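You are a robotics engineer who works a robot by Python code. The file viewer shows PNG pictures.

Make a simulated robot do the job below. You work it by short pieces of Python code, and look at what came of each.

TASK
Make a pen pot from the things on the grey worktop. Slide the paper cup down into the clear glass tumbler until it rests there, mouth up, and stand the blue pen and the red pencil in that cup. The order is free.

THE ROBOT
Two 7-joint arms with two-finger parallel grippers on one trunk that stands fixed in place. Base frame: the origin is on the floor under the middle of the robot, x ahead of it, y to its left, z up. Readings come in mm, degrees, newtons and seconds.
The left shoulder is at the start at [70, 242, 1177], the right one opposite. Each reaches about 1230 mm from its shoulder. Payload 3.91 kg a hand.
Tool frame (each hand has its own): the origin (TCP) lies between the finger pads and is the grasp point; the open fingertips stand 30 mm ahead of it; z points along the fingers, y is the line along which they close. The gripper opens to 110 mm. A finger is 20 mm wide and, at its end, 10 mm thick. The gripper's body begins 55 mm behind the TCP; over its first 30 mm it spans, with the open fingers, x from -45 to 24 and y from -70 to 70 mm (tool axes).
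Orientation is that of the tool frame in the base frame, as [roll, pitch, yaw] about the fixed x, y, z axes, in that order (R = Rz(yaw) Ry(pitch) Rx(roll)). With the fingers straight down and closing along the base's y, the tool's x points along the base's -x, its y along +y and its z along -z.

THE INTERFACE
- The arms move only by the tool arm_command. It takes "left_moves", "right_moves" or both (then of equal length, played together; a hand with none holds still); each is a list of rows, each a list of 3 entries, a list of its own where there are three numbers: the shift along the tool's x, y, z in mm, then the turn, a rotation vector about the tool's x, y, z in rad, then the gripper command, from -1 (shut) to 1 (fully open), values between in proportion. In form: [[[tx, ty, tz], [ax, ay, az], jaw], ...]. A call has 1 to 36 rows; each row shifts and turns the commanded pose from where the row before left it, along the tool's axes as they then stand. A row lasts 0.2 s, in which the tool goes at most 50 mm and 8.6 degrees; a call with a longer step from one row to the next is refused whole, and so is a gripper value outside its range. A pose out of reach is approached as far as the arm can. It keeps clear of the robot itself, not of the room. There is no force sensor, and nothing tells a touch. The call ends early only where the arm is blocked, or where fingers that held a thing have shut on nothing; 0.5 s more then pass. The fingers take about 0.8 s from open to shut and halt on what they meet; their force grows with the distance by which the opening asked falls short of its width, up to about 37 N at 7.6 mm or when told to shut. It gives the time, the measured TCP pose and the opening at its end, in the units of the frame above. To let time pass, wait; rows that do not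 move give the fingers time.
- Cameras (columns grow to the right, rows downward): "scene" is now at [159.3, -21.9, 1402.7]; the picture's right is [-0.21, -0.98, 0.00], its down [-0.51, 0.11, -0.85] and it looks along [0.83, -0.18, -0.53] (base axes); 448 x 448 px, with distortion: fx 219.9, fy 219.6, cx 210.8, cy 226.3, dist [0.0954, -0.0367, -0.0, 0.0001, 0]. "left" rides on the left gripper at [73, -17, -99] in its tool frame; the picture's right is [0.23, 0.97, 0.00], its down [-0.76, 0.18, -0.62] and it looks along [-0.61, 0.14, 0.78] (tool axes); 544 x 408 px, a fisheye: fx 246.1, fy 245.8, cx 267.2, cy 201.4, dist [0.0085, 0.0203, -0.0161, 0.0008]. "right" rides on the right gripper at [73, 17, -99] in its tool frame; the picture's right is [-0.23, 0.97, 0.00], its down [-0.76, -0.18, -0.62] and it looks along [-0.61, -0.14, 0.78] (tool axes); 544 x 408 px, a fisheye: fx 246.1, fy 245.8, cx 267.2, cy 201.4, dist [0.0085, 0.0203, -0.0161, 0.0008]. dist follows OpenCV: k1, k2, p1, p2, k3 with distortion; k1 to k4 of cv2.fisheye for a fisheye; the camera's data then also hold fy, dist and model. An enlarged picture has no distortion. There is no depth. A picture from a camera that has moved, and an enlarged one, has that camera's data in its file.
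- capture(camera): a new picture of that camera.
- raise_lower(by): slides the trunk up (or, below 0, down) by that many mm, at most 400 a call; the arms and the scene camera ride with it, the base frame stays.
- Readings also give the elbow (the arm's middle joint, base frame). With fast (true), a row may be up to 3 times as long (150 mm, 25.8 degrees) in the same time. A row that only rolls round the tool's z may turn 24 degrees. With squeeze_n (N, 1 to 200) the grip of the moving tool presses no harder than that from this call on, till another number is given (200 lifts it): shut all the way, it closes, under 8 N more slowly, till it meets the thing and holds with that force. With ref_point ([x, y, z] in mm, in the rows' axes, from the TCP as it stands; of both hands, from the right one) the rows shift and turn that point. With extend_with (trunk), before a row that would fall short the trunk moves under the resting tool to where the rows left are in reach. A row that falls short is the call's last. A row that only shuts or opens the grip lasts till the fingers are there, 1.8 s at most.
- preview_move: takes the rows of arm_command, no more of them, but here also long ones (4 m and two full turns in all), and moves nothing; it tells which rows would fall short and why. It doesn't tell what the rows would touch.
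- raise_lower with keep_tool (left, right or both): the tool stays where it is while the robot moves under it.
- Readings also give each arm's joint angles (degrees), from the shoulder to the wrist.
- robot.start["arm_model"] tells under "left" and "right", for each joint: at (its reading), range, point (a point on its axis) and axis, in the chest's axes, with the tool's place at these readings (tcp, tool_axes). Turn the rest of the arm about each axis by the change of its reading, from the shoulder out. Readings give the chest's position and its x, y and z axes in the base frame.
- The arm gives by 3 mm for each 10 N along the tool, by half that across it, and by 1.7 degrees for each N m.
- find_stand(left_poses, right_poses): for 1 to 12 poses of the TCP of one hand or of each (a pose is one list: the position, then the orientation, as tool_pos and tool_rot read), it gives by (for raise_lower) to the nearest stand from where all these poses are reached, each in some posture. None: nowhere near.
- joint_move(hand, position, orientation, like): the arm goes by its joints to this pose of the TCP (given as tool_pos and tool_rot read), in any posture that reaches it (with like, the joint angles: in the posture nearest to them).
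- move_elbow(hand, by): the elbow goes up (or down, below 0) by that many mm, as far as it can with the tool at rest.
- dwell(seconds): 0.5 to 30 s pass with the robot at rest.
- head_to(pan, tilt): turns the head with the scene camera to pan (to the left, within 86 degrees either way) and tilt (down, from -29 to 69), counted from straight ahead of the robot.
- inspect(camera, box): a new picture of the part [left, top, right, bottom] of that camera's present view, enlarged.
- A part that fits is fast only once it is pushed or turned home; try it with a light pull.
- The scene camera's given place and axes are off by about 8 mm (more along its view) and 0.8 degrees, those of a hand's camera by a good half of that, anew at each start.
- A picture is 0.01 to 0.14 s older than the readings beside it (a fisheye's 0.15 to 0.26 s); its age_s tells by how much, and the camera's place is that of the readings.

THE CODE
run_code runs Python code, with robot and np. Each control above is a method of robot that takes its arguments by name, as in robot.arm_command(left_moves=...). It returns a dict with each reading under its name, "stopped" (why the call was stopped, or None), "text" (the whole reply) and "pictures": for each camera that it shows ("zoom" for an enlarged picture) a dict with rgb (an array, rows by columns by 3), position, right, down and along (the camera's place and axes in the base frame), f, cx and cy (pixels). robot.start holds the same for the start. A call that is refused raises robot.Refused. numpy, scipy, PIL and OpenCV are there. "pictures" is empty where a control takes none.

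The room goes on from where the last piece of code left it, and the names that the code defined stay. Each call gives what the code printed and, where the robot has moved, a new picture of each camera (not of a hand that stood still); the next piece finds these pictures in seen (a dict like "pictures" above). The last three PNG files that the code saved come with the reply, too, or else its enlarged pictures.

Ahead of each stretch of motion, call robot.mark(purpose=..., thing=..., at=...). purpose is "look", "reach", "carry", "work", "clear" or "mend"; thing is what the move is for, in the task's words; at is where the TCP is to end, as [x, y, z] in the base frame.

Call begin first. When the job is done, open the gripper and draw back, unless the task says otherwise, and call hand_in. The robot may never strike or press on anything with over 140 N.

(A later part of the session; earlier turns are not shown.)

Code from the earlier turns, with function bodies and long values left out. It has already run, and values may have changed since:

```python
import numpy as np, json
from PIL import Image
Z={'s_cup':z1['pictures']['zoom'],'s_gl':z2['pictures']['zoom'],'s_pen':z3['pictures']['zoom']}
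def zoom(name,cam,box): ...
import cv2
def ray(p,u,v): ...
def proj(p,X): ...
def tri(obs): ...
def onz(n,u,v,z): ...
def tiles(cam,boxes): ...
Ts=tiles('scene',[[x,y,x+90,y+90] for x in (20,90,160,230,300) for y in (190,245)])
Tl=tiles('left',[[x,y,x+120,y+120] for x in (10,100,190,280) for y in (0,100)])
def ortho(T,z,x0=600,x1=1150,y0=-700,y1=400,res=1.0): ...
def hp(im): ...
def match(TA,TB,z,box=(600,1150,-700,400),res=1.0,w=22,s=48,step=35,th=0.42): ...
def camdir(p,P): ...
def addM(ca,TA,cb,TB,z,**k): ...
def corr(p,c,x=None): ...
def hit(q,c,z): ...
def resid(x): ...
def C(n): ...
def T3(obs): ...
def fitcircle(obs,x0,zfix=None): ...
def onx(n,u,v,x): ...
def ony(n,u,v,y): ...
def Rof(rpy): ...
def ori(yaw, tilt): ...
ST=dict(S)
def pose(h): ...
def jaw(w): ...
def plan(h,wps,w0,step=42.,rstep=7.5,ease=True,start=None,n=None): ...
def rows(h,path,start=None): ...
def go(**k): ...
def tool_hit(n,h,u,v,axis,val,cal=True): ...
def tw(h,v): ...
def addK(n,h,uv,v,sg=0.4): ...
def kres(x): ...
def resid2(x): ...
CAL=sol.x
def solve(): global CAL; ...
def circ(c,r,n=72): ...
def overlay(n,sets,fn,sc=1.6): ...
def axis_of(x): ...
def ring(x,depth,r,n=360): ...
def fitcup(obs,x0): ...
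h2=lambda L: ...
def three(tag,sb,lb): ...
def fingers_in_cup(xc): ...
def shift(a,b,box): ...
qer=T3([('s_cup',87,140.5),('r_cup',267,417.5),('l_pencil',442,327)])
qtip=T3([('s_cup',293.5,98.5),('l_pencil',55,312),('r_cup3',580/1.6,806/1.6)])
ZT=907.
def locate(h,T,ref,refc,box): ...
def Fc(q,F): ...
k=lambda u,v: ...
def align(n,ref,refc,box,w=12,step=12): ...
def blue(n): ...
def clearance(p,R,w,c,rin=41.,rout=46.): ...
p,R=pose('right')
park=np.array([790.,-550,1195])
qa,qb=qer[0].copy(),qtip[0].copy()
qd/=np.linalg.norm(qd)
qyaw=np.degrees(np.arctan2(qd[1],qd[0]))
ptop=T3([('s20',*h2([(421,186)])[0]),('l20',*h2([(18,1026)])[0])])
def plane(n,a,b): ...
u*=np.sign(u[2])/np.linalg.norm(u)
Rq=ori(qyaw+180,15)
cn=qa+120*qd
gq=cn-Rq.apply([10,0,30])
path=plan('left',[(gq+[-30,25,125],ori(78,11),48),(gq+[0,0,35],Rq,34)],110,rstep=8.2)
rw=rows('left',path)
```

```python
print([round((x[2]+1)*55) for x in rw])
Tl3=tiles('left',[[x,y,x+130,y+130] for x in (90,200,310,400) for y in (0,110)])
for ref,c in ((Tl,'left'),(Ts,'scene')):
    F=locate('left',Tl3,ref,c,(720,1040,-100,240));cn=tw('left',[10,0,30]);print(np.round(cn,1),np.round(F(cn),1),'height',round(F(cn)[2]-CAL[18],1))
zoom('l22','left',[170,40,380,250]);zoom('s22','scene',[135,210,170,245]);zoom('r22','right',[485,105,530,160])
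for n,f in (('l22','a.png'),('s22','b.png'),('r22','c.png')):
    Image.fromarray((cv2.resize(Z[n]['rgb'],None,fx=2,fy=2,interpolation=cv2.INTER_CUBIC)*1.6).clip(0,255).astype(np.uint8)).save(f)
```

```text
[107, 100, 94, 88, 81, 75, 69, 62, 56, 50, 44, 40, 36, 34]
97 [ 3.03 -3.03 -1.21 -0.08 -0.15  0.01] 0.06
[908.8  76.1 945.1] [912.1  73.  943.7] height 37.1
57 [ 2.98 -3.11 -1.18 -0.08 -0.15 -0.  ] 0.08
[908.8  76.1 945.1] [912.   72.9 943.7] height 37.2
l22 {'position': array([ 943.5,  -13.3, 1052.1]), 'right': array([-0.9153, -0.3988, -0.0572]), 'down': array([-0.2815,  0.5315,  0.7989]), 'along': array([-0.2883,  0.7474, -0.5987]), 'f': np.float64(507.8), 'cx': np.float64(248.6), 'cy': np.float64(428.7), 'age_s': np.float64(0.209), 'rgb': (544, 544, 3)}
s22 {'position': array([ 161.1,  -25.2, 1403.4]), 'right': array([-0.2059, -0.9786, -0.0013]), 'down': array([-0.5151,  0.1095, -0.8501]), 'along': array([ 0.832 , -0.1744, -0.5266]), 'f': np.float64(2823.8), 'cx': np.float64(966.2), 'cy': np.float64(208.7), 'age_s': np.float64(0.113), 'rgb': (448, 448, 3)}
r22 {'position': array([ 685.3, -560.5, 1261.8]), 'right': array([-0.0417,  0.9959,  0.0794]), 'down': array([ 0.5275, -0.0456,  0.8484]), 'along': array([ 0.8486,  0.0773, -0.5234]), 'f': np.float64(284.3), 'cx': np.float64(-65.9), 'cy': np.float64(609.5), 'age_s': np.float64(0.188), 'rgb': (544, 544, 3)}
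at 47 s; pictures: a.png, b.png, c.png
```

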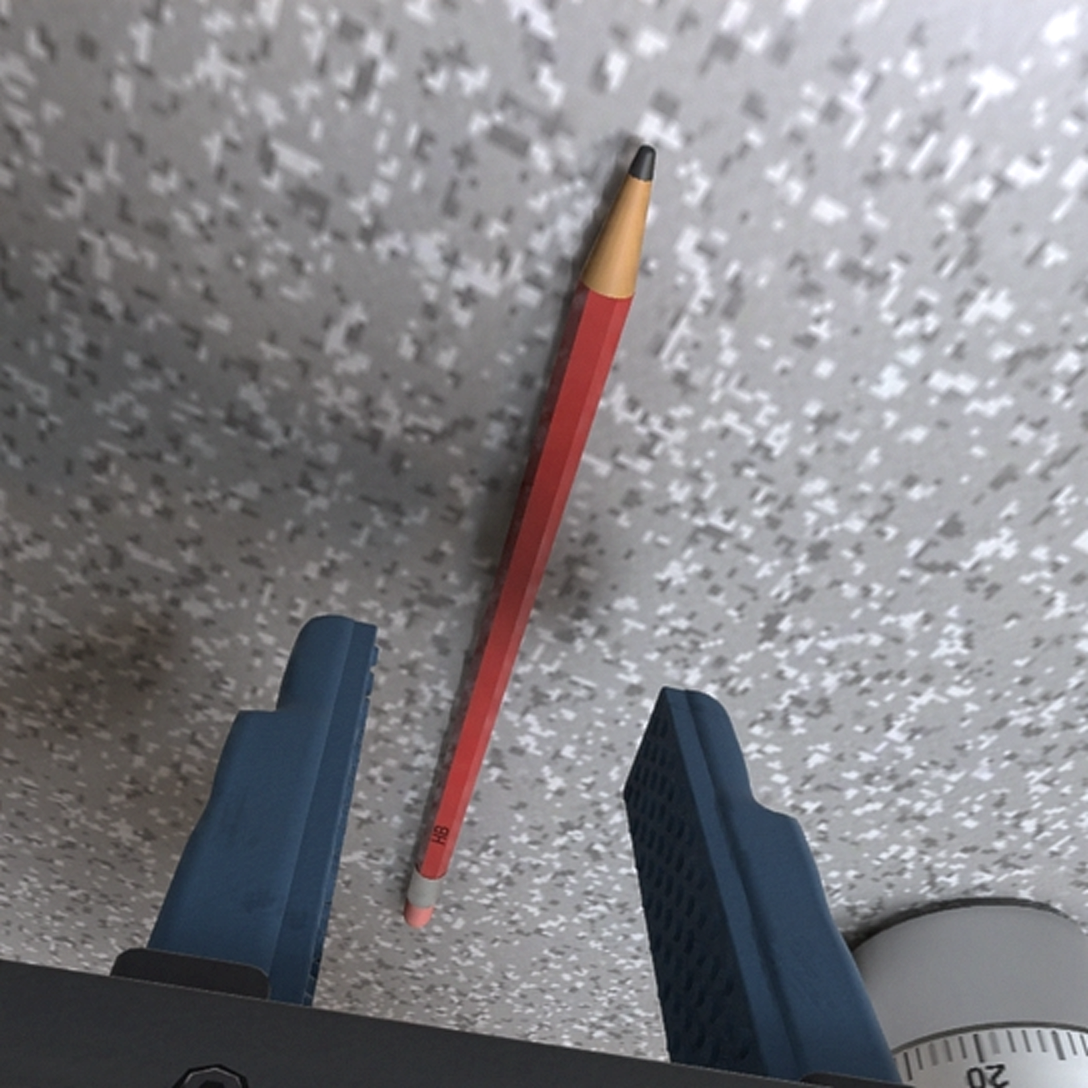

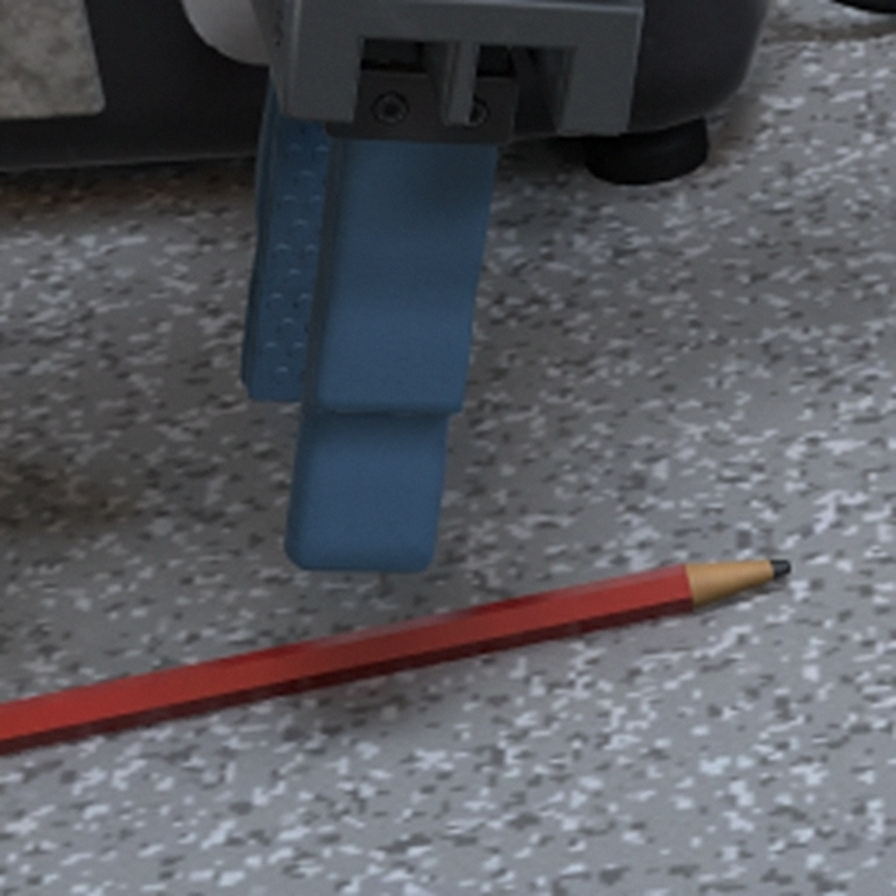

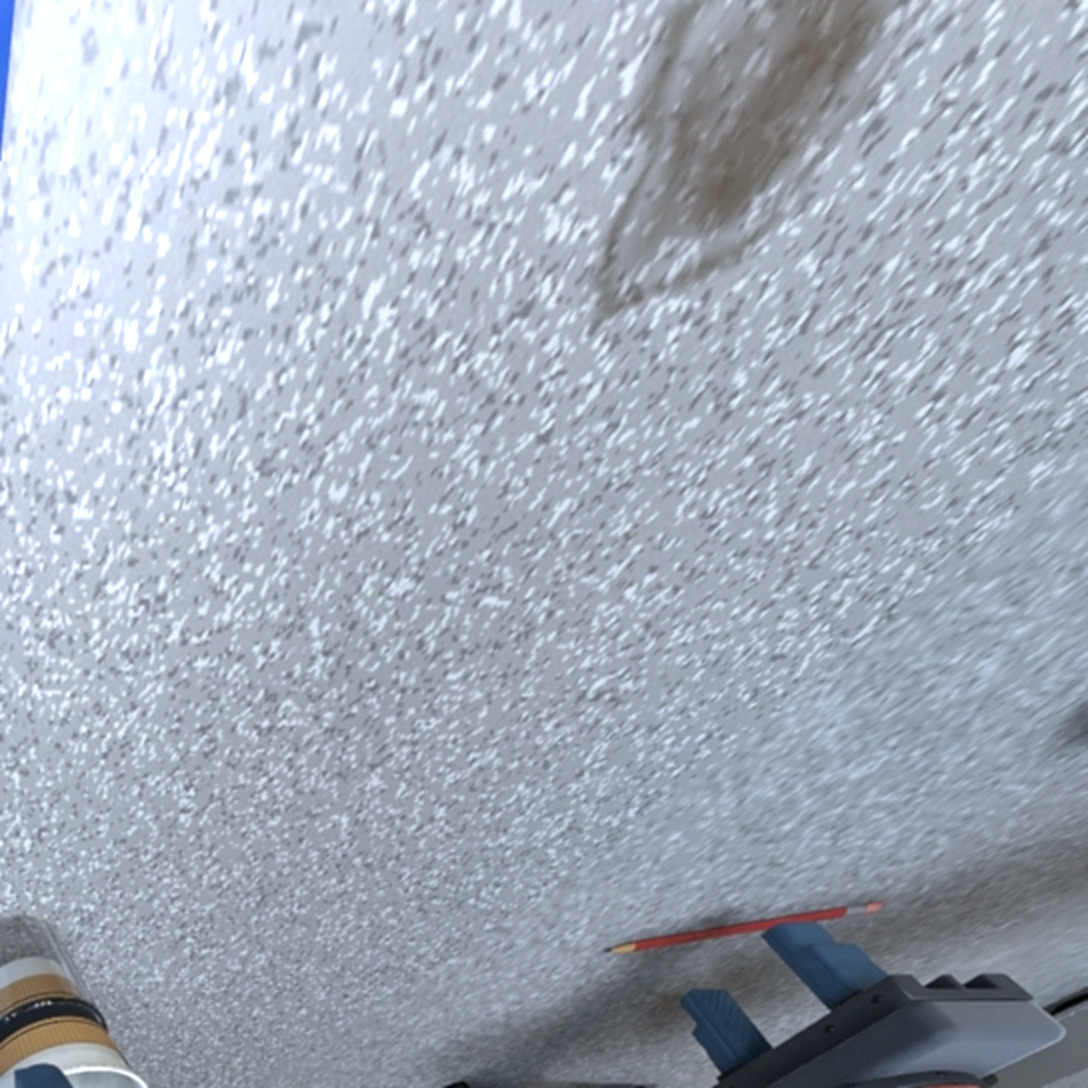

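```python
import time;time.sleep(1.0)
zoom('l22','left',[170,40,380,250]);zoom('s22','scene',[135,210,170,245]);zoom('r22','right',[485,105,530,160]);zoom('s22w','scene',[115,195,185,265])
for n,f in (('l22','a.png'),('s22','b.png'),('r22','c.png')):
    Image.fromarray((cv2.resize(Z[n]['rgb'],None,fx=2,fy=2,interpolation=cv2.INTER_CUBIC)*1.6).clip(0,255).astype(np.uint8)).save(f)
```

```text
l22 {'position': array([ 943.5,  -13.3, 1052.1]), 'right': array([-0.9153, -0.3988, -0.0572]), 'down': array([-0.2815,  0.5315,  0.7989]), 'along': array([-0.2883,  0.7474, -0.5987]), 'f': np.float64(507.8), 'cx': np.float64(248.6), 'cy': np.float64(428.7), 'age_s': np.float64(0.209), 'rgb': (544, 544, 3)}
s22 {'position': array([ 161.1,  -25.2, 1403.4]), 'right': array([-0.2059, -0.9786, -0.0013]), 'down': array([-0.5151,  0.1095, -0.8501]), 'along': array([ 0.832 , -0.1744, -0.5266]), 'f': np.float64(2823.8), 'cx': np.float64(966.2), 'cy': np.float64(208.7), 'age_s': np.float64(0.113), 'rgb': (448, 448, 3)}
r22 {'position': array([ 685.3, -560.5, 1261.8]), 'right': array([-0.0417,  0.9959,  0.0794]), 'down': array([ 0.5275, -0.0456,  0.8484]), 'along': array([ 0.8486,  0.0773, -0.5234]), 'f': np.float64(284.3), 'cx': np.float64(-65.9), 'cy': np.float64(609.5), 'age_s': np.float64(0.188), 'rgb': (544, 544, 3)}
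s22w {'position': array([ 161.1,  -25.2, 1403.4]), 'right': array([-0.2059, -0.9786, -0.0013]), 'down': array([-0.5151,  0.1095, -0.8501]), 'along': array([ 0.832 , -0.1744, -0.5266]), 'f': np.float64(1411.9), 'cx': np.float64(608.9), 'cy': np.float64(200.3), 'age_s': np.float64(0.113), 'rgb': (448, 448, 3)}
at 47 s; pictures: a.png, b.png, c.png
```

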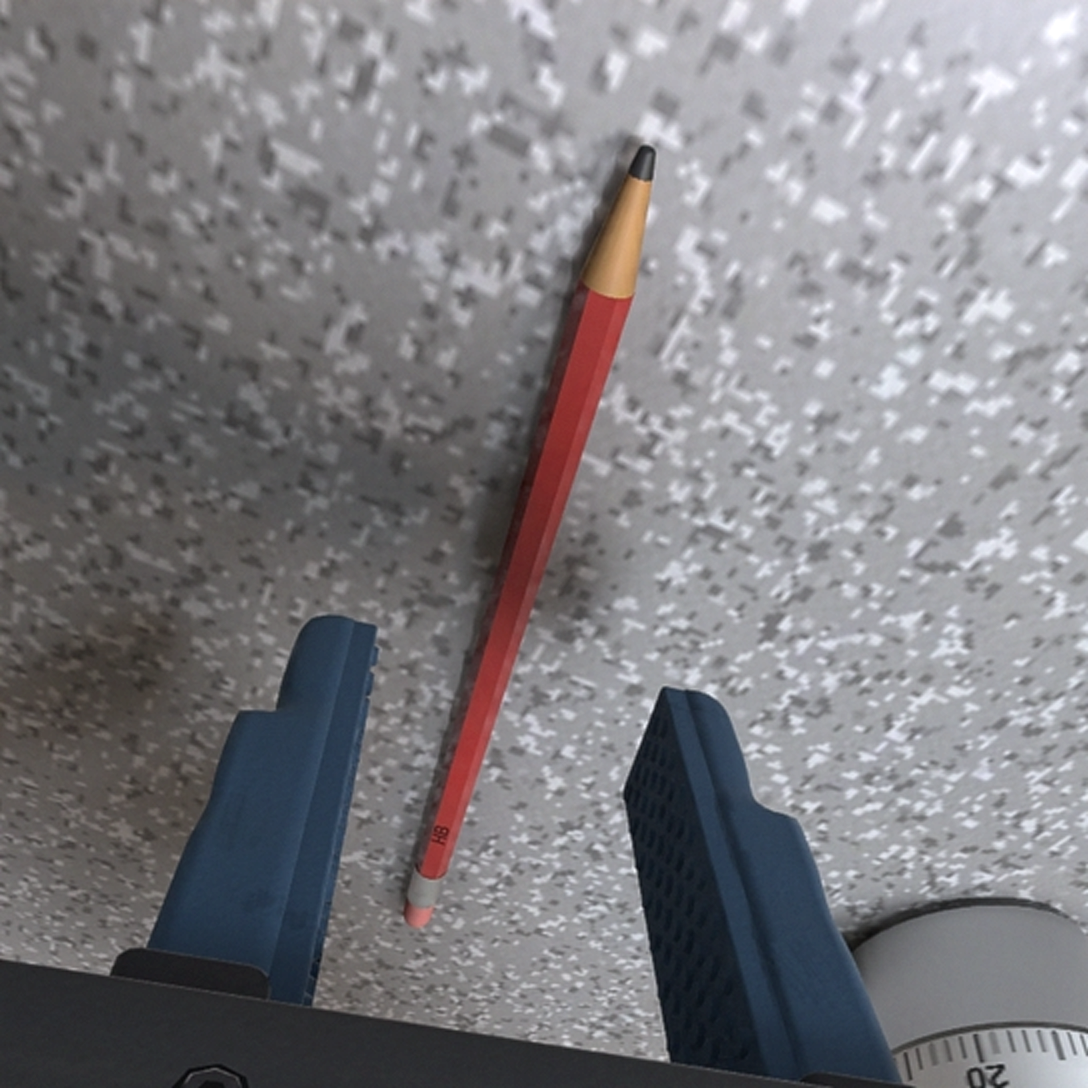

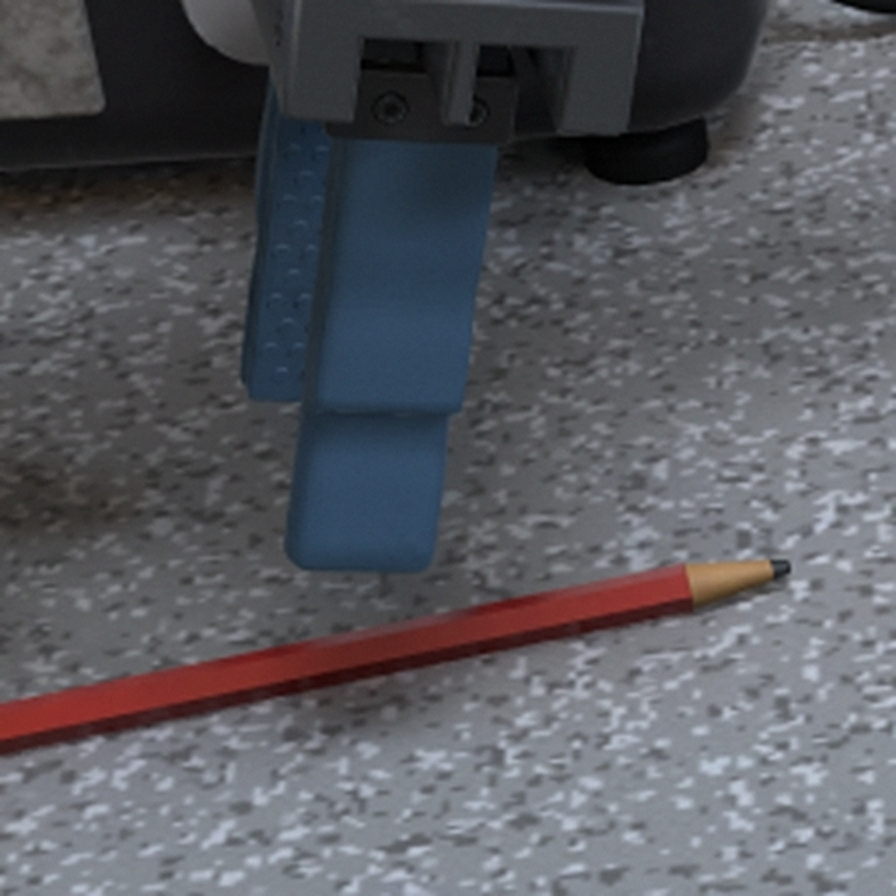

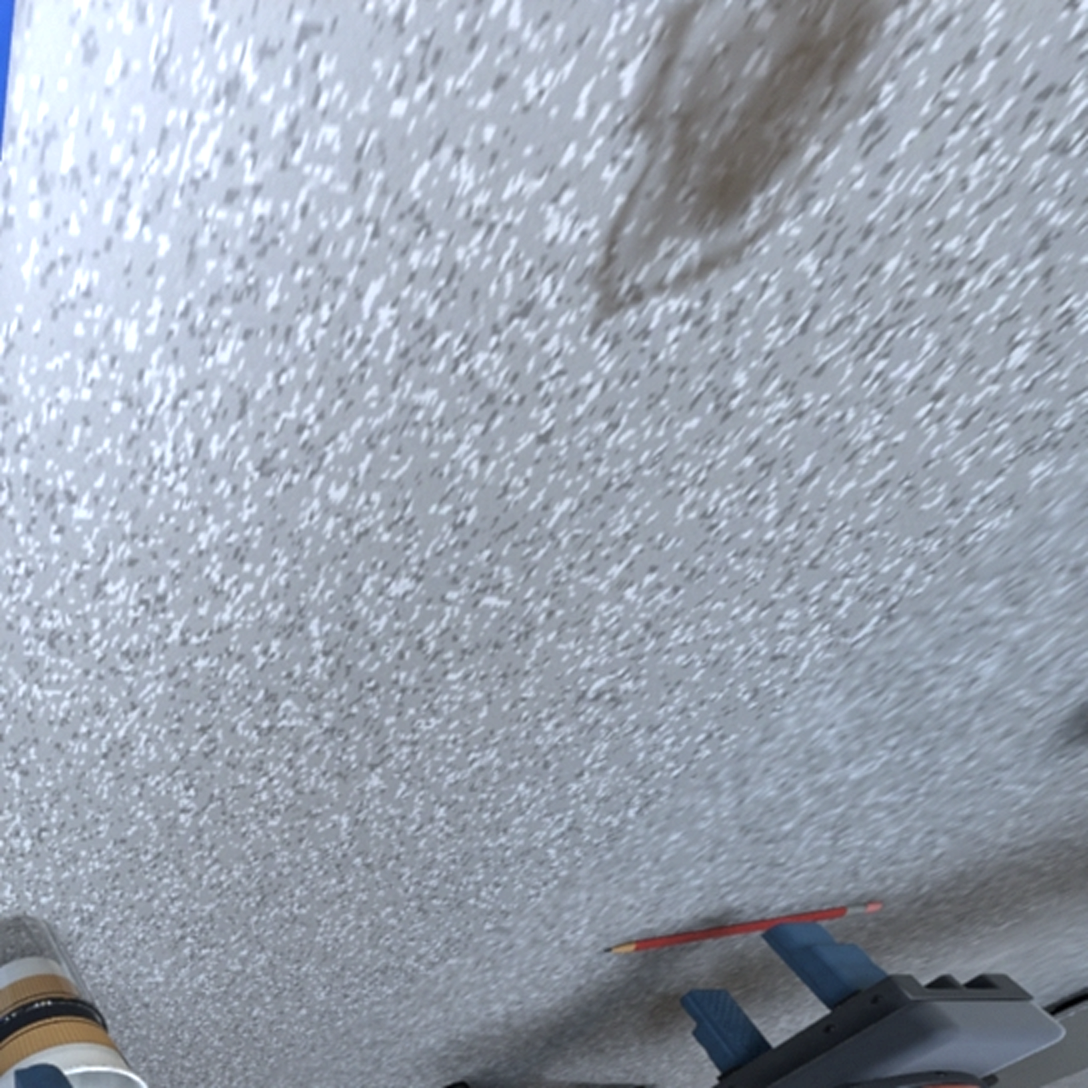

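```python
Tl3=tiles('left',[[x,y,x+130,y+130] for x in (90,200,310,400) for y in (0,110)])
F=locate('left',Tl3,Tl,'left',(720,1040,-100,240));cl=Fc(C('l22'),F)
csw=align('s22w',Ts,'scene',(760,1050,-80,220));cs=dict(Z['s22']);cs.update({k_:csw[k_] for k_ in('position','right','down','along')})
cr=align('r22',Tl,'left',(740,1000,-200,150),16,20)
H=lambda u,v:h2([(u,v)])[0]
c1=tri([(cl,*H(377,626)),(cr,*H(692,990))]);print('far +10',c1)
c2=tri([(cs,*H(251,401)),(cr,*H(726,990))]);print('far -10',c2)
p,R=pose('left');o,d=ray(cs,*H(251,401));cs2=dict(cs);cs2['position']=o+R.apply([19.5,0,0])
c3=tri([(cl,*H(377,626)),(cs2,*H(251,401))]);print('far +10 by scene',c3)
c4=tri([(cl,*H(377,626)),(cs2,*H(251,401)),(cr,*H(692,990))]);print('all',c4)
near=onz(cl,*H(664,687),c4[0][2]);mid=(near+c4[0])/2;print('near',near,'mid',mid)
t1=tri([(cl,*H(646,150)),(cs,*H(790,567)),(cr,*H(606,951))]);t2=tri([(cl,*H(417,918)),(cr,*H(880,906))]);print('tip',t1,'eraser',t2)
e=(t1[0]-t2[0])*[1,1,0];e/=np.linalg.norm(e);s=(mid-t2[0])@e;lat=(t2[0]+s*e-mid)*[1,1,0];print('s',s,'lateral',lat,np.degrees(np.arctan2(e[1],e[0])))
```

```text
97 [ 3.03 -3.01 -1.2  -0.09 -0.15  0.01] 0.06
s22w 234 [0.38 0.18 0.  ] [0.14 0.12 0.  ]
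r22 152 [-2.26 -1.72  0.  ] [0.26 0.3  0.  ]
far +10 (array([932.4,  78.6, 942.2]), [0.2, 0.2])
far -10 (array([928.9,  97.7, 946.2]), [0.8, 0.8])
far +10 by scene (array([932.3,  79.3, 940.7]), [0.3, 0.3])
all (array([932.4,  79.3, 941.3]), [0.1, 0.8, 0.8])
near [890.4  71.2 941.3] mid [911.4   75.25 941.3 ]
tip (array([921.3,  21. , 910.5]), [0.2, 0.6, 0.4]) eraser (array([888.4, 192.8, 911.3]), [0.9, 0.9])
s 119.77801078078093 lateral [-0.47167214 -0.09032604 -0.        ] -79.15901006552428
at 47 s; pictures: 188_zoom.png, 189_zoom.png, 190_zoom.png
```

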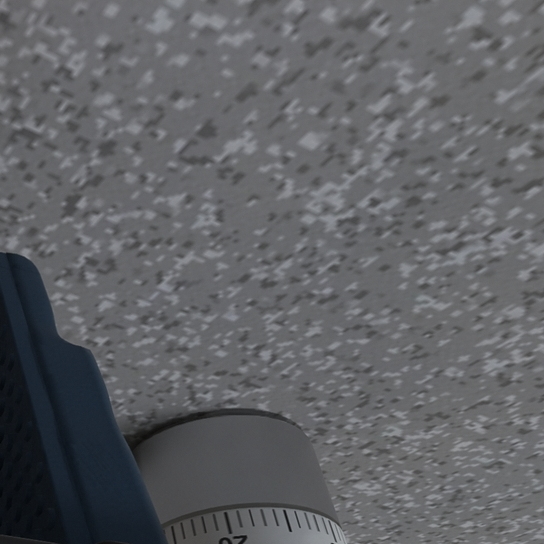

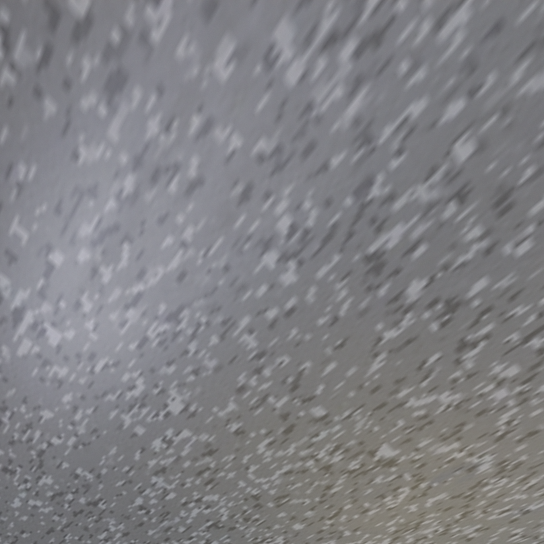

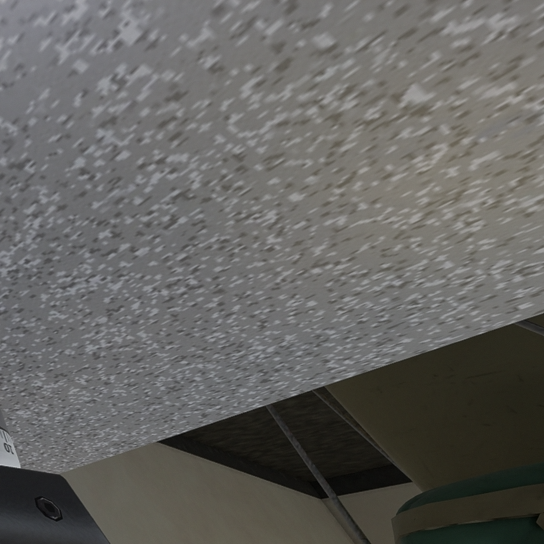

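```python
p,R=pose('left');d=np.array([-.5,0,-34.2])
path=[(p+d*f,R,w) for f,w in ((.3,26),(.65,24),(.9,22),(1,22))]+[(p+d,R,0)]
r=go(left_moves=rows('left',path),squeeze_n=12);print(p+d)
zoom('l23','left',[170,20,380,260]);zoom('s23','scene',[118,212,170,256]);zoom('r23','right',[485,105,530,160])
```

```text
t: 49.5
left_tool_pos: [909.3, 78.7, 941.7]
left_tool_rot: [180.0, 15.0, -79.1]
left_width: 6.4
left_joint angles: [94.1, 21.8, -101.5, 76.2, -90.6, 94.3, -25.2]
left_elbow: [585.5, 409.9, 1207.3]
right_tool_pos: [789.3, -548.9, 1195.1]
right_tool_rot: [179.9, 20.2, -165.2]
right_width: 70.5
right_joint angles: [111.1, 71.4, -94.2, 97.0, 94.4, -84.5, 11.3]
right_elbow: [263.8, -744.1, 1249.4]
left joints allow a turn about the tool's z of: [140.0, -190.0]
trunk travel left (down, up): [-622.0, 318.0]
chest position: [11.4, -5.1, 1177.0]
chest axes: [[1.0, 0.0001, -0.0099], [-0.0001, 1.0, 0.0034], [0.0099, -0.0034, 0.9999]]
head pan, tilt: [-11.9, 31.2]
[907.9  78.  942.5]
l23 {'position': array([ 944.9,  -12.1, 1017.7]), 'right': array([-0.9145, -0.4006, -0.0576]), 'down': array([-0.2825,  0.5299,  0.7996]), 'along': array([-0.2899,  0.7474, -0.5977]), 'f': np.float64(436.4), 'cx': np.float64(250.6), 'cy': np.float64(429.8), 'age_s': np.float64(0.196), 'rgb': (544, 544, 3)}
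s23 {'position': array([ 160.8,  -25. , 1403.4]), 'right': array([-0.2058, -0.9786, -0.0013]), 'down': array([-0.5149,  0.1094, -0.8503]), 'along': array([ 0.8322, -0.1743, -0.5264]), 'f': np.float64(1941.6), 'cx': np.float64(806.5), 'cy': np.float64(156.5), 'age_s': np.float64(0.1), 'rgb': (448, 448, 3)}
r23 {'position': array([ 685.1, -560.2, 1262.1]), 'right': array([-0.042 ,  0.9959,  0.0793]), 'down': array([ 0.5272, -0.0453,  0.8486]), 'along': array([ 0.8487,  0.0774, -0.5231]), 'f': np.float64(284.3), 'cx': np.float64(-65.9), 'cy': np.float64(609.5), 'age_s': np.float64(0.209), 'rgb': (544, 544, 3)}
at 50 s; pictures: scene, left, 192_zoom.png, 193_zoom.png, 194_zoom.png
```

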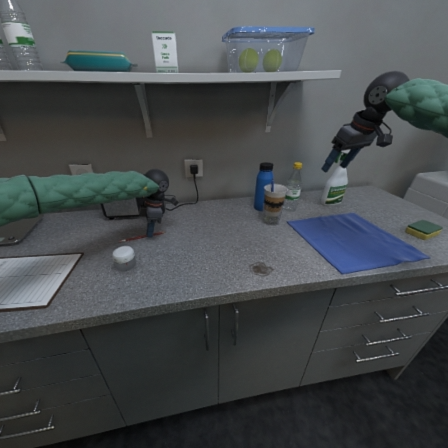

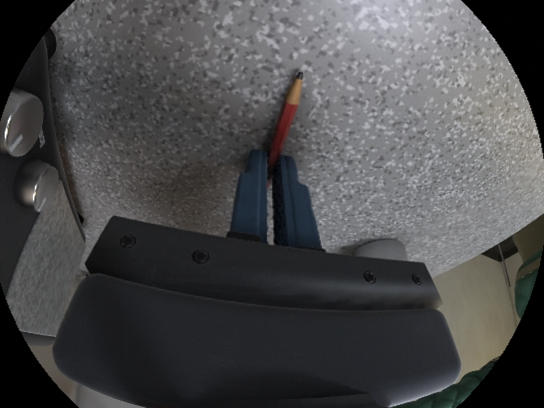

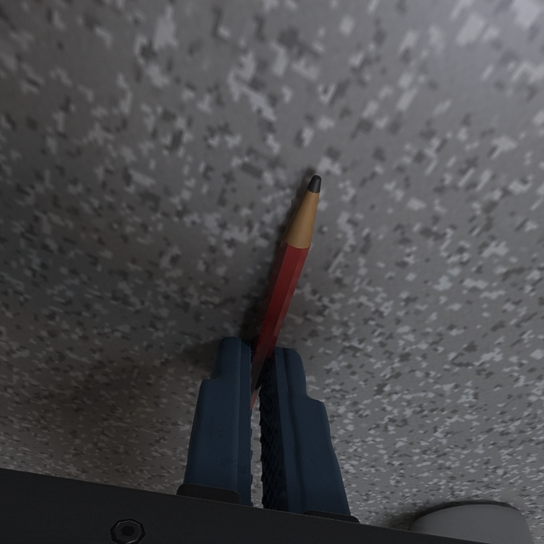

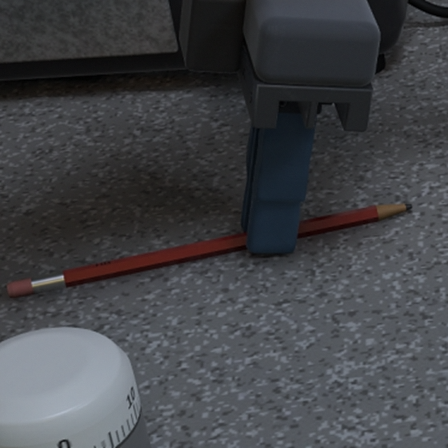

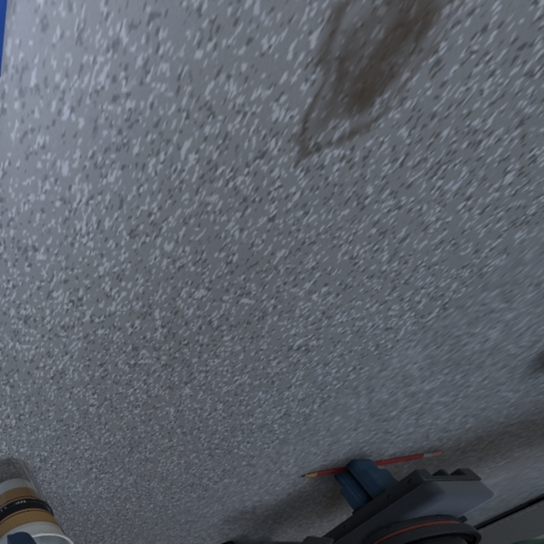

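```python
p,R=pose('left');dT=R.inv().apply(qd);erT=np.array([10,0,30.])+3.7*R.inv().apply([0,0,1])-119*dT
Re=ori(qyaw+186,-62);erF=np.array([911.,-416,954]);endQ=erF-Re.apply(erT);abvQ=endQ+[0,0,120];print(endQ,Re.apply(dT))
robot.mark(purpose='carry',thing='red pencil',at=endQ.tolist())
r=go(left_moves=rows('left',[(p+[0,0,z],R,0) for z in (8,26,45)]))
Z['l24']=robot.inspect(camera='left',box=[170,20,380,260])['pictures']['zoom']
def red(n):
    a=Z[n]['rgb'].astype(int);m=(a[...,0]>a[...,1]+30)&(a[...,0]>1.7*a[...,1]);m[335:]=0;return m.sum(),np.argwhere(m).mean(0) if m.any() else np.zeros(2)
b0,b1=red('l23'),red('l24');print(b0,b1)
path=plan('left',[([905,20,1085],ori(qyaw+181,-3),0),([908,-270,abvQ[2]+4],ori(qyaw+184,-47),0),(abvQ,Re,0)],0,step=40,rstep=7)
E=np.array([q+Q.apply(erT) for q,Q,w in path]);print(np.round(E))
rw=rows('left',path);pv=robot.preview_move(left_moves=rw)['text'];print(pv)
if ST['left_width']>5 and np.linalg.norm(b0[1]-b1[1])<8 and 'every row' in pv and E[E[:,1]<-320,2].min()>1070:
    r=go(left_moves=rw)
    zoom('s25','scene',[235,125,325,228]);zoom('r25','right',[285,75,455,265]);zoom('l25','left',[150,40,400,290])
```

```text
[ 910.88994801 -415.18796314 1074.3723188 ] [ 0.06669003 -0.21484082  0.97436947]
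t: 51.2
left_tool_pos: [907.4, 77.7, 986.7]
left_tool_rot: [180.0, 15.1, -79.1]
left_width: 6.4
left_joint angles: [97.3, 22.0, -101.4, 76.8, -88.1, 96.3, -25.4]
left_elbow: [580.9, 410.3, 1235.0]
right_tool_pos: [789.3, -549.1, 1195.0]
right_tool_rot: [179.9, 20.2, -165.2]
right_width: 70.5
right_joint angles: [111.2, 71.4, -94.1, 96.9, 94.4, -84.7, 11.3]
right_elbow: [266.5, -744.6, 1248.1]
left joints allow a turn about the tool's z of: [140.0, -200.0]
trunk travel left (down, up): [-622.0, 318.0]
chest position: [11.9, -3.2, 1175.0]
chest axes: [[0.9999, 0.0, -0.0101], [0.0, 1.0, 0.0034], [0.0101, -0.0034, 0.9999]]
head pan, tilt: [-11.9, 31.2]
(np.int64(1688), array([286.54798578, 284.14810427])) (np.int64(1797), array([288.1736227 , 283.69059544]))
[[ 884.  183.  973.]
 [ 884.  162.  996.]
 [ 883.  134. 1017.]
 [ 884.   98. 1030.]
 [ 886.   58. 1043.]
 [ 887.   16. 1054.]
 [ 889.  -28. 1064.]
 [ 891.  -73. 1072.]
 [ 893. -119. 1078.]
 [ 896. -167. 1082.]
 [ 899. -217. 1083.]
 [ 901. -266. 1081.]
 [ 904. -313. 1079.]
 [ 907. -360. 1077.]
 [ 910. -397. 1075.]
 [ 911. -416. 1074.]]
every row is in reach
t: 54.9
left_tool_pos: [912.1, -412.8, 1195.1]
left_tool_rot: [-179.6, -62.0, -73.3]
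left_width: 6.5
left_joint angles: [89.8, -3.0, -74.8, 62.4, -86.6, 41.7, -12.5]
left_elbow: [610.8, 178.3, 1187.0]
right_tool_pos: [789.2, -549.1, 1195.1]
right_tool_rot: [180.0, 20.2, -165.2]
right_width: 70.5
right_joint angles: [111.2, 71.3, -94.1, 97.2, 94.2, -84.7, 11.6]
right_elbow: [262.8, -743.5, 1250.0]
left joints allow a turn about the tool's z of: [150.0, -190.0]
trunk travel left (down, up): [-622.0, 318.0]
chest position: [11.8, -6.4, 1176.4]
chest axes: [[0.9999, 0.0001, -0.0101], [-0.0001, 1.0, 0.0058], [0.0101, -0.0058, 0.9999]]
head pan, tilt: [-11.9, 31.2]
s25 {'position': array([ 161.1,  -28.4, 1403.2]), 'right': array([-0.2058, -0.9786, -0.0036]), 'down': array([-0.5151,  0.1114, -0.8499]), 'along': array([ 0.8321, -0.1731, -0.527 ]), 'f': np.float64(973.2), 'cx': np.float64(-75.9), 'cy': np.float64(440.3), 'age_s': np.float64(0.101), 'rgb': (448, 448, 3)}
r25 {'position': array([ 685. , -560.3, 1262.2]), 'right': array([-0.0417,  0.996 ,  0.0789]), 'down': array([ 0.5272, -0.0452,  0.8486]), 'along': array([ 0.8488,  0.0769, -0.5232]), 'f': np.float64(519.7), 'cx': np.float64(-23.9), 'cy': np.float64(372.6), 'age_s': np.float64(0.209), 'rgb': (544, 544, 3)}
l25 {'position': array([ 912.1, -358.3, 1305.4]), 'right': array([-0.8999, -0.3876,  0.1997]), 'down': array([-0.4357,  0.817 , -0.3777]), 'along': array([-0.0168, -0.427 , -0.9041]), 'f': np.float64(412.8), 'cx': np.float64(251.0), 'cy': np.float64(363.8), 'age_s': np.float64(0.196), 'rgb': (544, 544, 3)}
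at 55 s; pictures: scene, left, 200_zoom.png, 201_zoom.png, 202_zoom.png
```

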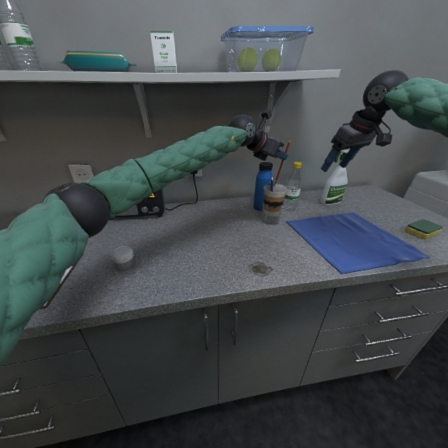

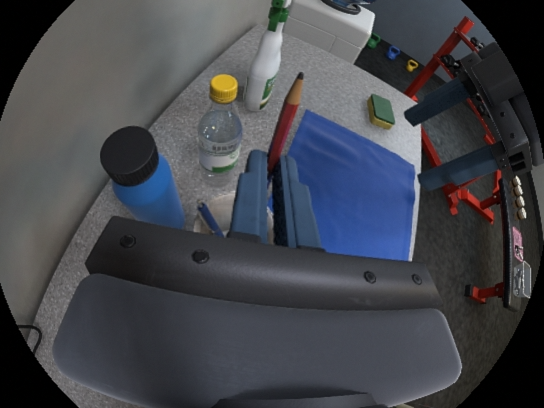

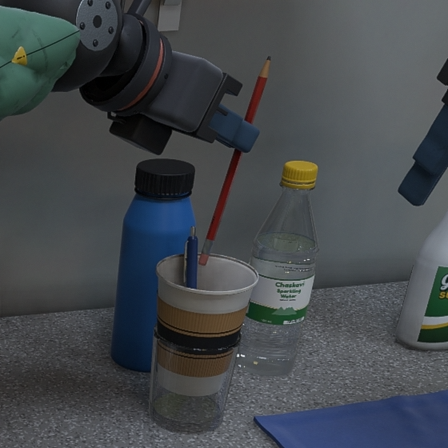

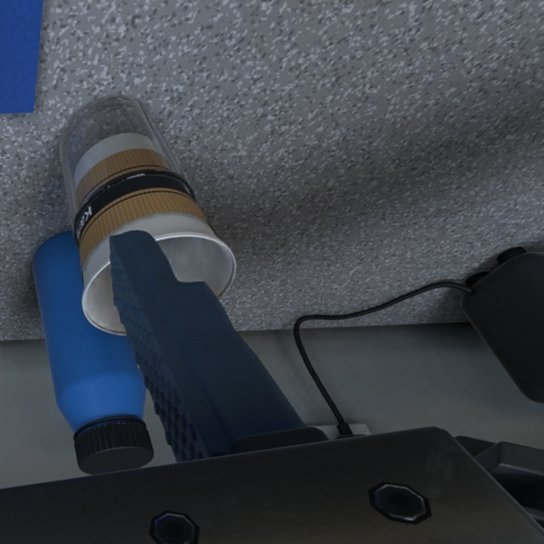

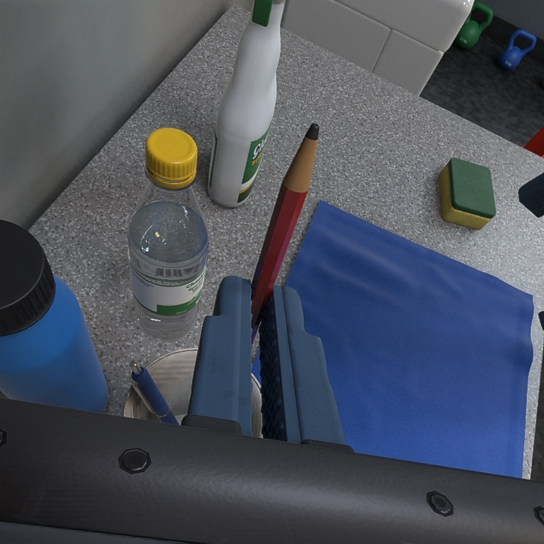

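```python
eT=tool_hit('s25','left',203,263,1,0);print(eT,erT,tw('left',eT),tw('left',erT))
print('tip',T3([('s25',269,56),('l25',315,126)]),tw('left',erT+175*dT))
for yy in (-20,0,25):
    for uv in ((158,153),(172,127),(110,130)):
        b=tool_hit('s25','left',*uv,1,yy);w=tw('left',b)+[0,0,-118];print(b,np.round(w),'r',round(np.hypot(w[0]-928,w[1]+426)))
print(fitcircle({'s25':[(155,266),(259.5,279),(203,253),(215,295)],'r25':[(81,297),(236,266),(125,335)],'l25':[(124,412),(180,350),(143,369)]},[928,-426,1056,45]))
```

```text
[-107.5    0.    59. ] [-105.90273345    0.13165658   57.22552196] [ 912.96132318 -414.23756825 1072.48498656] [ 912.58885643 -413.49732888 1074.72790439]
tip (array([ 923. , -450.6, 1242. ]), [0.7, 0.7]) [ 923.78372005 -451.23838205 1245.24267775]
[-43.3 -20.  -29.5] [ 918. -363. 1053.] r 64
[-20.6 -20.  -28.5] [ 921. -374. 1072.] r 53
[-45.2 -20.  -86.7] [ 903. -313. 1078.] r 115
[-45.    0.  -48.1] [ 894. -352. 1060.] r 82
[-23.1   0.  -47.1] [ 897. -363. 1079.] r 71
[ -46.8    0.  -103.5] [ 879. -304. 1084.] r 131
[-47.2  25.  -71.3] [ 863. -339. 1069.] r 109
[-26.1  25.  -70.4] [ 866. -349. 1087.] r 99
[ -48.9   25.  -124.4] [ 849. -293. 1092.] r 154
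(array([ 924.4, -425.6, 1058.1,   47. ]), 2.53)
at 55 s; pictures: none, as the robot has not moved
```

```python
p,R=pose('left');e=p+[1,-2.5,-119]
path=[(p+(e-p)*f,R,0) for f in (.13,.38,.63,.83,.95,1)]
rw=rows('left',path);pv=robot.preview_move(left_moves=rw)['text'];print(pv)
if 'every row' in pv: r=go(left_moves=rw);print(e)
zoom('s26','scene',[235,150,315,228]);zoom('r26','right',[285,75,455,265]);zoom('l26','left',[130,40,380,290])
```

```text
every row is in reach
t: 57.1
left_tool_pos: [914.0, -416.9, 1077.4]
left_tool_rot: [179.9, -62.2, -72.8]
left_width: 6.5
left_joint angles: [82.7, -2.6, -77.7, 63.3, -89.3, 36.1, -14.9]
left_elbow: [605.2, 180.4, 1115.0]
right_tool_pos: [788.8, -549.5, 1194.3]
right_tool_rot: [179.9, 20.2, -165.3]
right_width: 70.5
right_joint angles: [111.1, 71.3, -94.1, 97.2, 94.3, -84.7, 11.6]
right_elbow: [262.8, -743.5, 1250.0]
left joints allow a turn about the tool's z of: [150.0, -190.0]
trunk travel left (down, up): [-622.0, 318.0]
chest position: [11.8, -6.3, 1176.4]
chest axes: [[0.9999, 0.0001, -0.0101], [0.0, 1.0, 0.0057], [0.0101, -0.0057, 0.9999]]
head pan, tilt: [-11.9, 31.2]
[ 913.1 -415.3 1076.1]
s26 {'position': array([ 161.1,  -28.3, 1403.2]), 'right': array([-0.2059, -0.9786, -0.0034]), 'down': array([-0.5151,  0.1113, -0.8499]), 'along': array([ 0.8321, -0.1732, -0.5269]), 'f': np.float64(1258.6), 'cx': np.float64(-137.1), 'cy': np.float64(435.0), 'age_s': np.float64(0.106), 'rgb': (448, 448, 3)}
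r26 {'position': array([ 685.2, -560.5, 1261.9]), 'right': array([-0.0418,  0.9959,  0.0793]), 'down': array([ 0.5274, -0.0454,  0.8485]), 'along': array([ 0.8486,  0.0773, -0.5233]), 'f': np.float64(519.7), 'cx': np.float64(-23.9), 'cy': np.float64(372.6), 'age_s': np.float64(0.181), 'rgb': (544, 544, 3)}
l26 {'position': array([ 914.6, -360.4, 1187.3]), 'right': array([-0.9   , -0.3854,  0.2034]), 'down': array([-0.4354,  0.8147, -0.3829]), 'along': array([-0.0182, -0.4332, -0.9011]), 'f': np.float64(411.8), 'cx': np.float64(304.4), 'cy': np.float64(364.5), 'age_s': np.float64(0.202), 'rgb': (544, 544, 3)}
at 57 s; pictures: scene, left, 206_zoom.png, 207_zoom.png, 208_zoom.png
```

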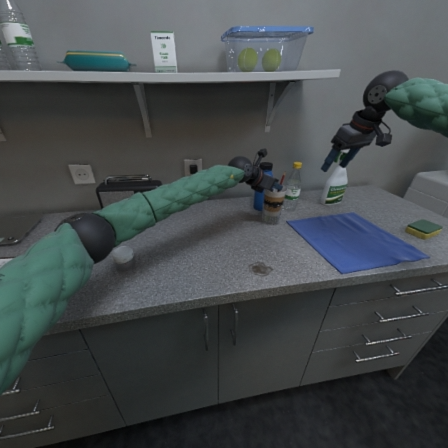

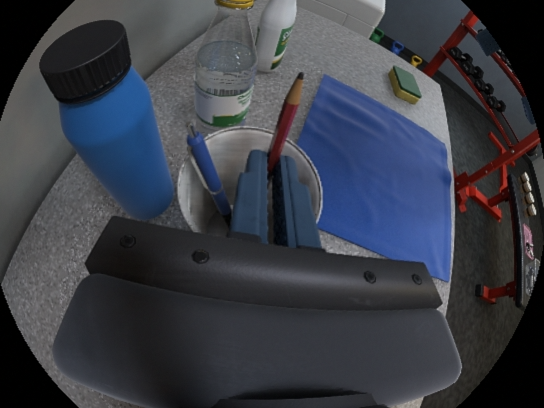

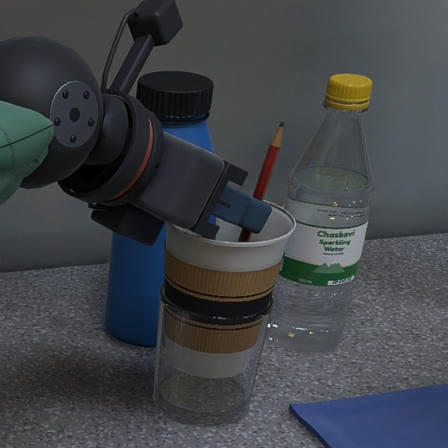

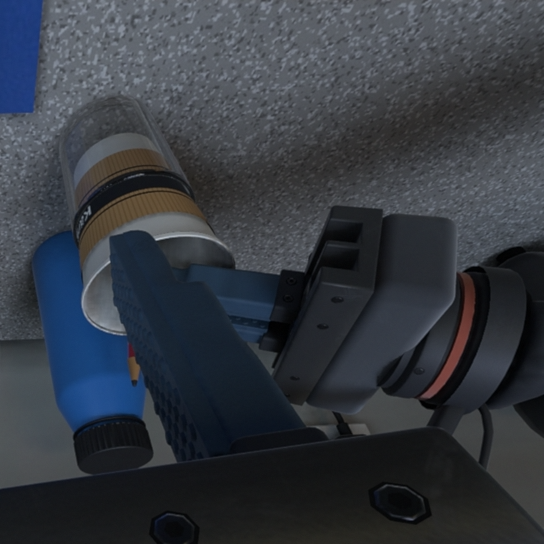

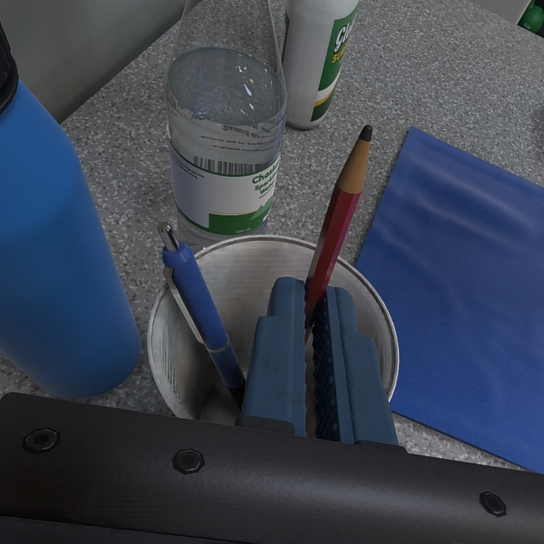

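```python
p,R=pose('left');zb=-R.apply([0,0,1]);park=p+170*zb+[0,0,35]
robot.mark(purpose='clear',thing='red pencil',at=park.tolist())
path=[(p,R,22),(p,R,22)]+[(p+(park-p)*f,R,w) for f,w in ((.06,22),(.2,22),(.4,30),(.62,70),(.82,110),(.95,110),(1,110))]
r=go(left_moves=rows('left',path))
zoom('s27','scene',[240,158,312,230]);zoom('l27','left',[190,50,380,240]);zoom('r27','right',[285,75,400,215])
for n,f in (('l27','a.png'),('s27','b.png'),('r27','c.png')):
    Image.fromarray((cv2.resize(Z[n]['rgb'],None,fx=1.6,fy=1.6,interpolation=cv2.INTER_CUBIC)*1.3).clip(0,255).astype(np.uint8)).save(f)
```

```text
t: 59.7
left_tool_pos: [869.1, -272.3, 1194.3]
left_tool_rot: [179.8, -62.2, -72.8]
left_width: 109.8
left_joint angles: [88.8, 13.7, -75.7, 83.8, -88.4, 41.3, -5.1]
left_elbow: [602.0, 334.9, 1174.4]
right_tool_pos: [789.2, -549.4, 1194.0]
right_tool_rot: [179.8, 20.2, -165.3]
right_width: 70.5
right_joint angles: [111.0, 71.3, -94.1, 97.0, 94.3, -84.6, 11.4]
right_elbow: [265.5, -743.4, 1246.7]
left joints allow a turn about the tool's z of: [160.0, -180.0]
trunk travel left (down, up): [-622.0, 318.0]
chest position: [12.0, -5.0, 1176.4]
chest axes: [[0.9999, 0.0002, -0.01], [-0.0001, 1.0, 0.0045], [0.01, -0.0045, 0.9999]]
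head pan, tilt: [-11.9, 31.2]
s27 {'position': array([ 160.9,  -26.6, 1403. ]), 'right': array([-0.2058, -0.9786, -0.0023]), 'down': array([-0.515 ,  0.1103, -0.8501]), 'along': array([ 0.8321, -0.1737, -0.5267]), 'f': np.float64(1381.2), 'cx': np.float64(-179.0), 'cy': np.float64(424.8), 'age_s': np.float64(0.11), 'rgb': (448, 448, 3)}
l27 {'position': array([ 870.2, -217.3, 1303.7]), 'right': array([-0.9   , -0.3857,  0.2033]), 'down': array([-0.4357,  0.8142, -0.3837]), 'along': array([-0.0175, -0.434 , -0.9008]), 'f': np.float64(578.4), 'cx': np.float64(214.8), 'cy': np.float64(443.6), 'age_s': np.float64(0.206), 'rgb': (544, 544, 3)}
r27 {'position': array([ 685.6, -560.4, 1261.6]), 'right': array([-0.0422,  0.9959,  0.0797]), 'down': array([ 0.5276, -0.0455,  0.8483]), 'along': array([ 0.8485,  0.0778, -0.5235]), 'f': np.float64(787.6), 'cx': np.float64(-16.5), 'cy': np.float64(495.4), 'age_s': np.float64(0.185), 'rgb': (544, 544, 3)}
at 60 s; pictures: scene, left, a.png, b.png, c.png
```

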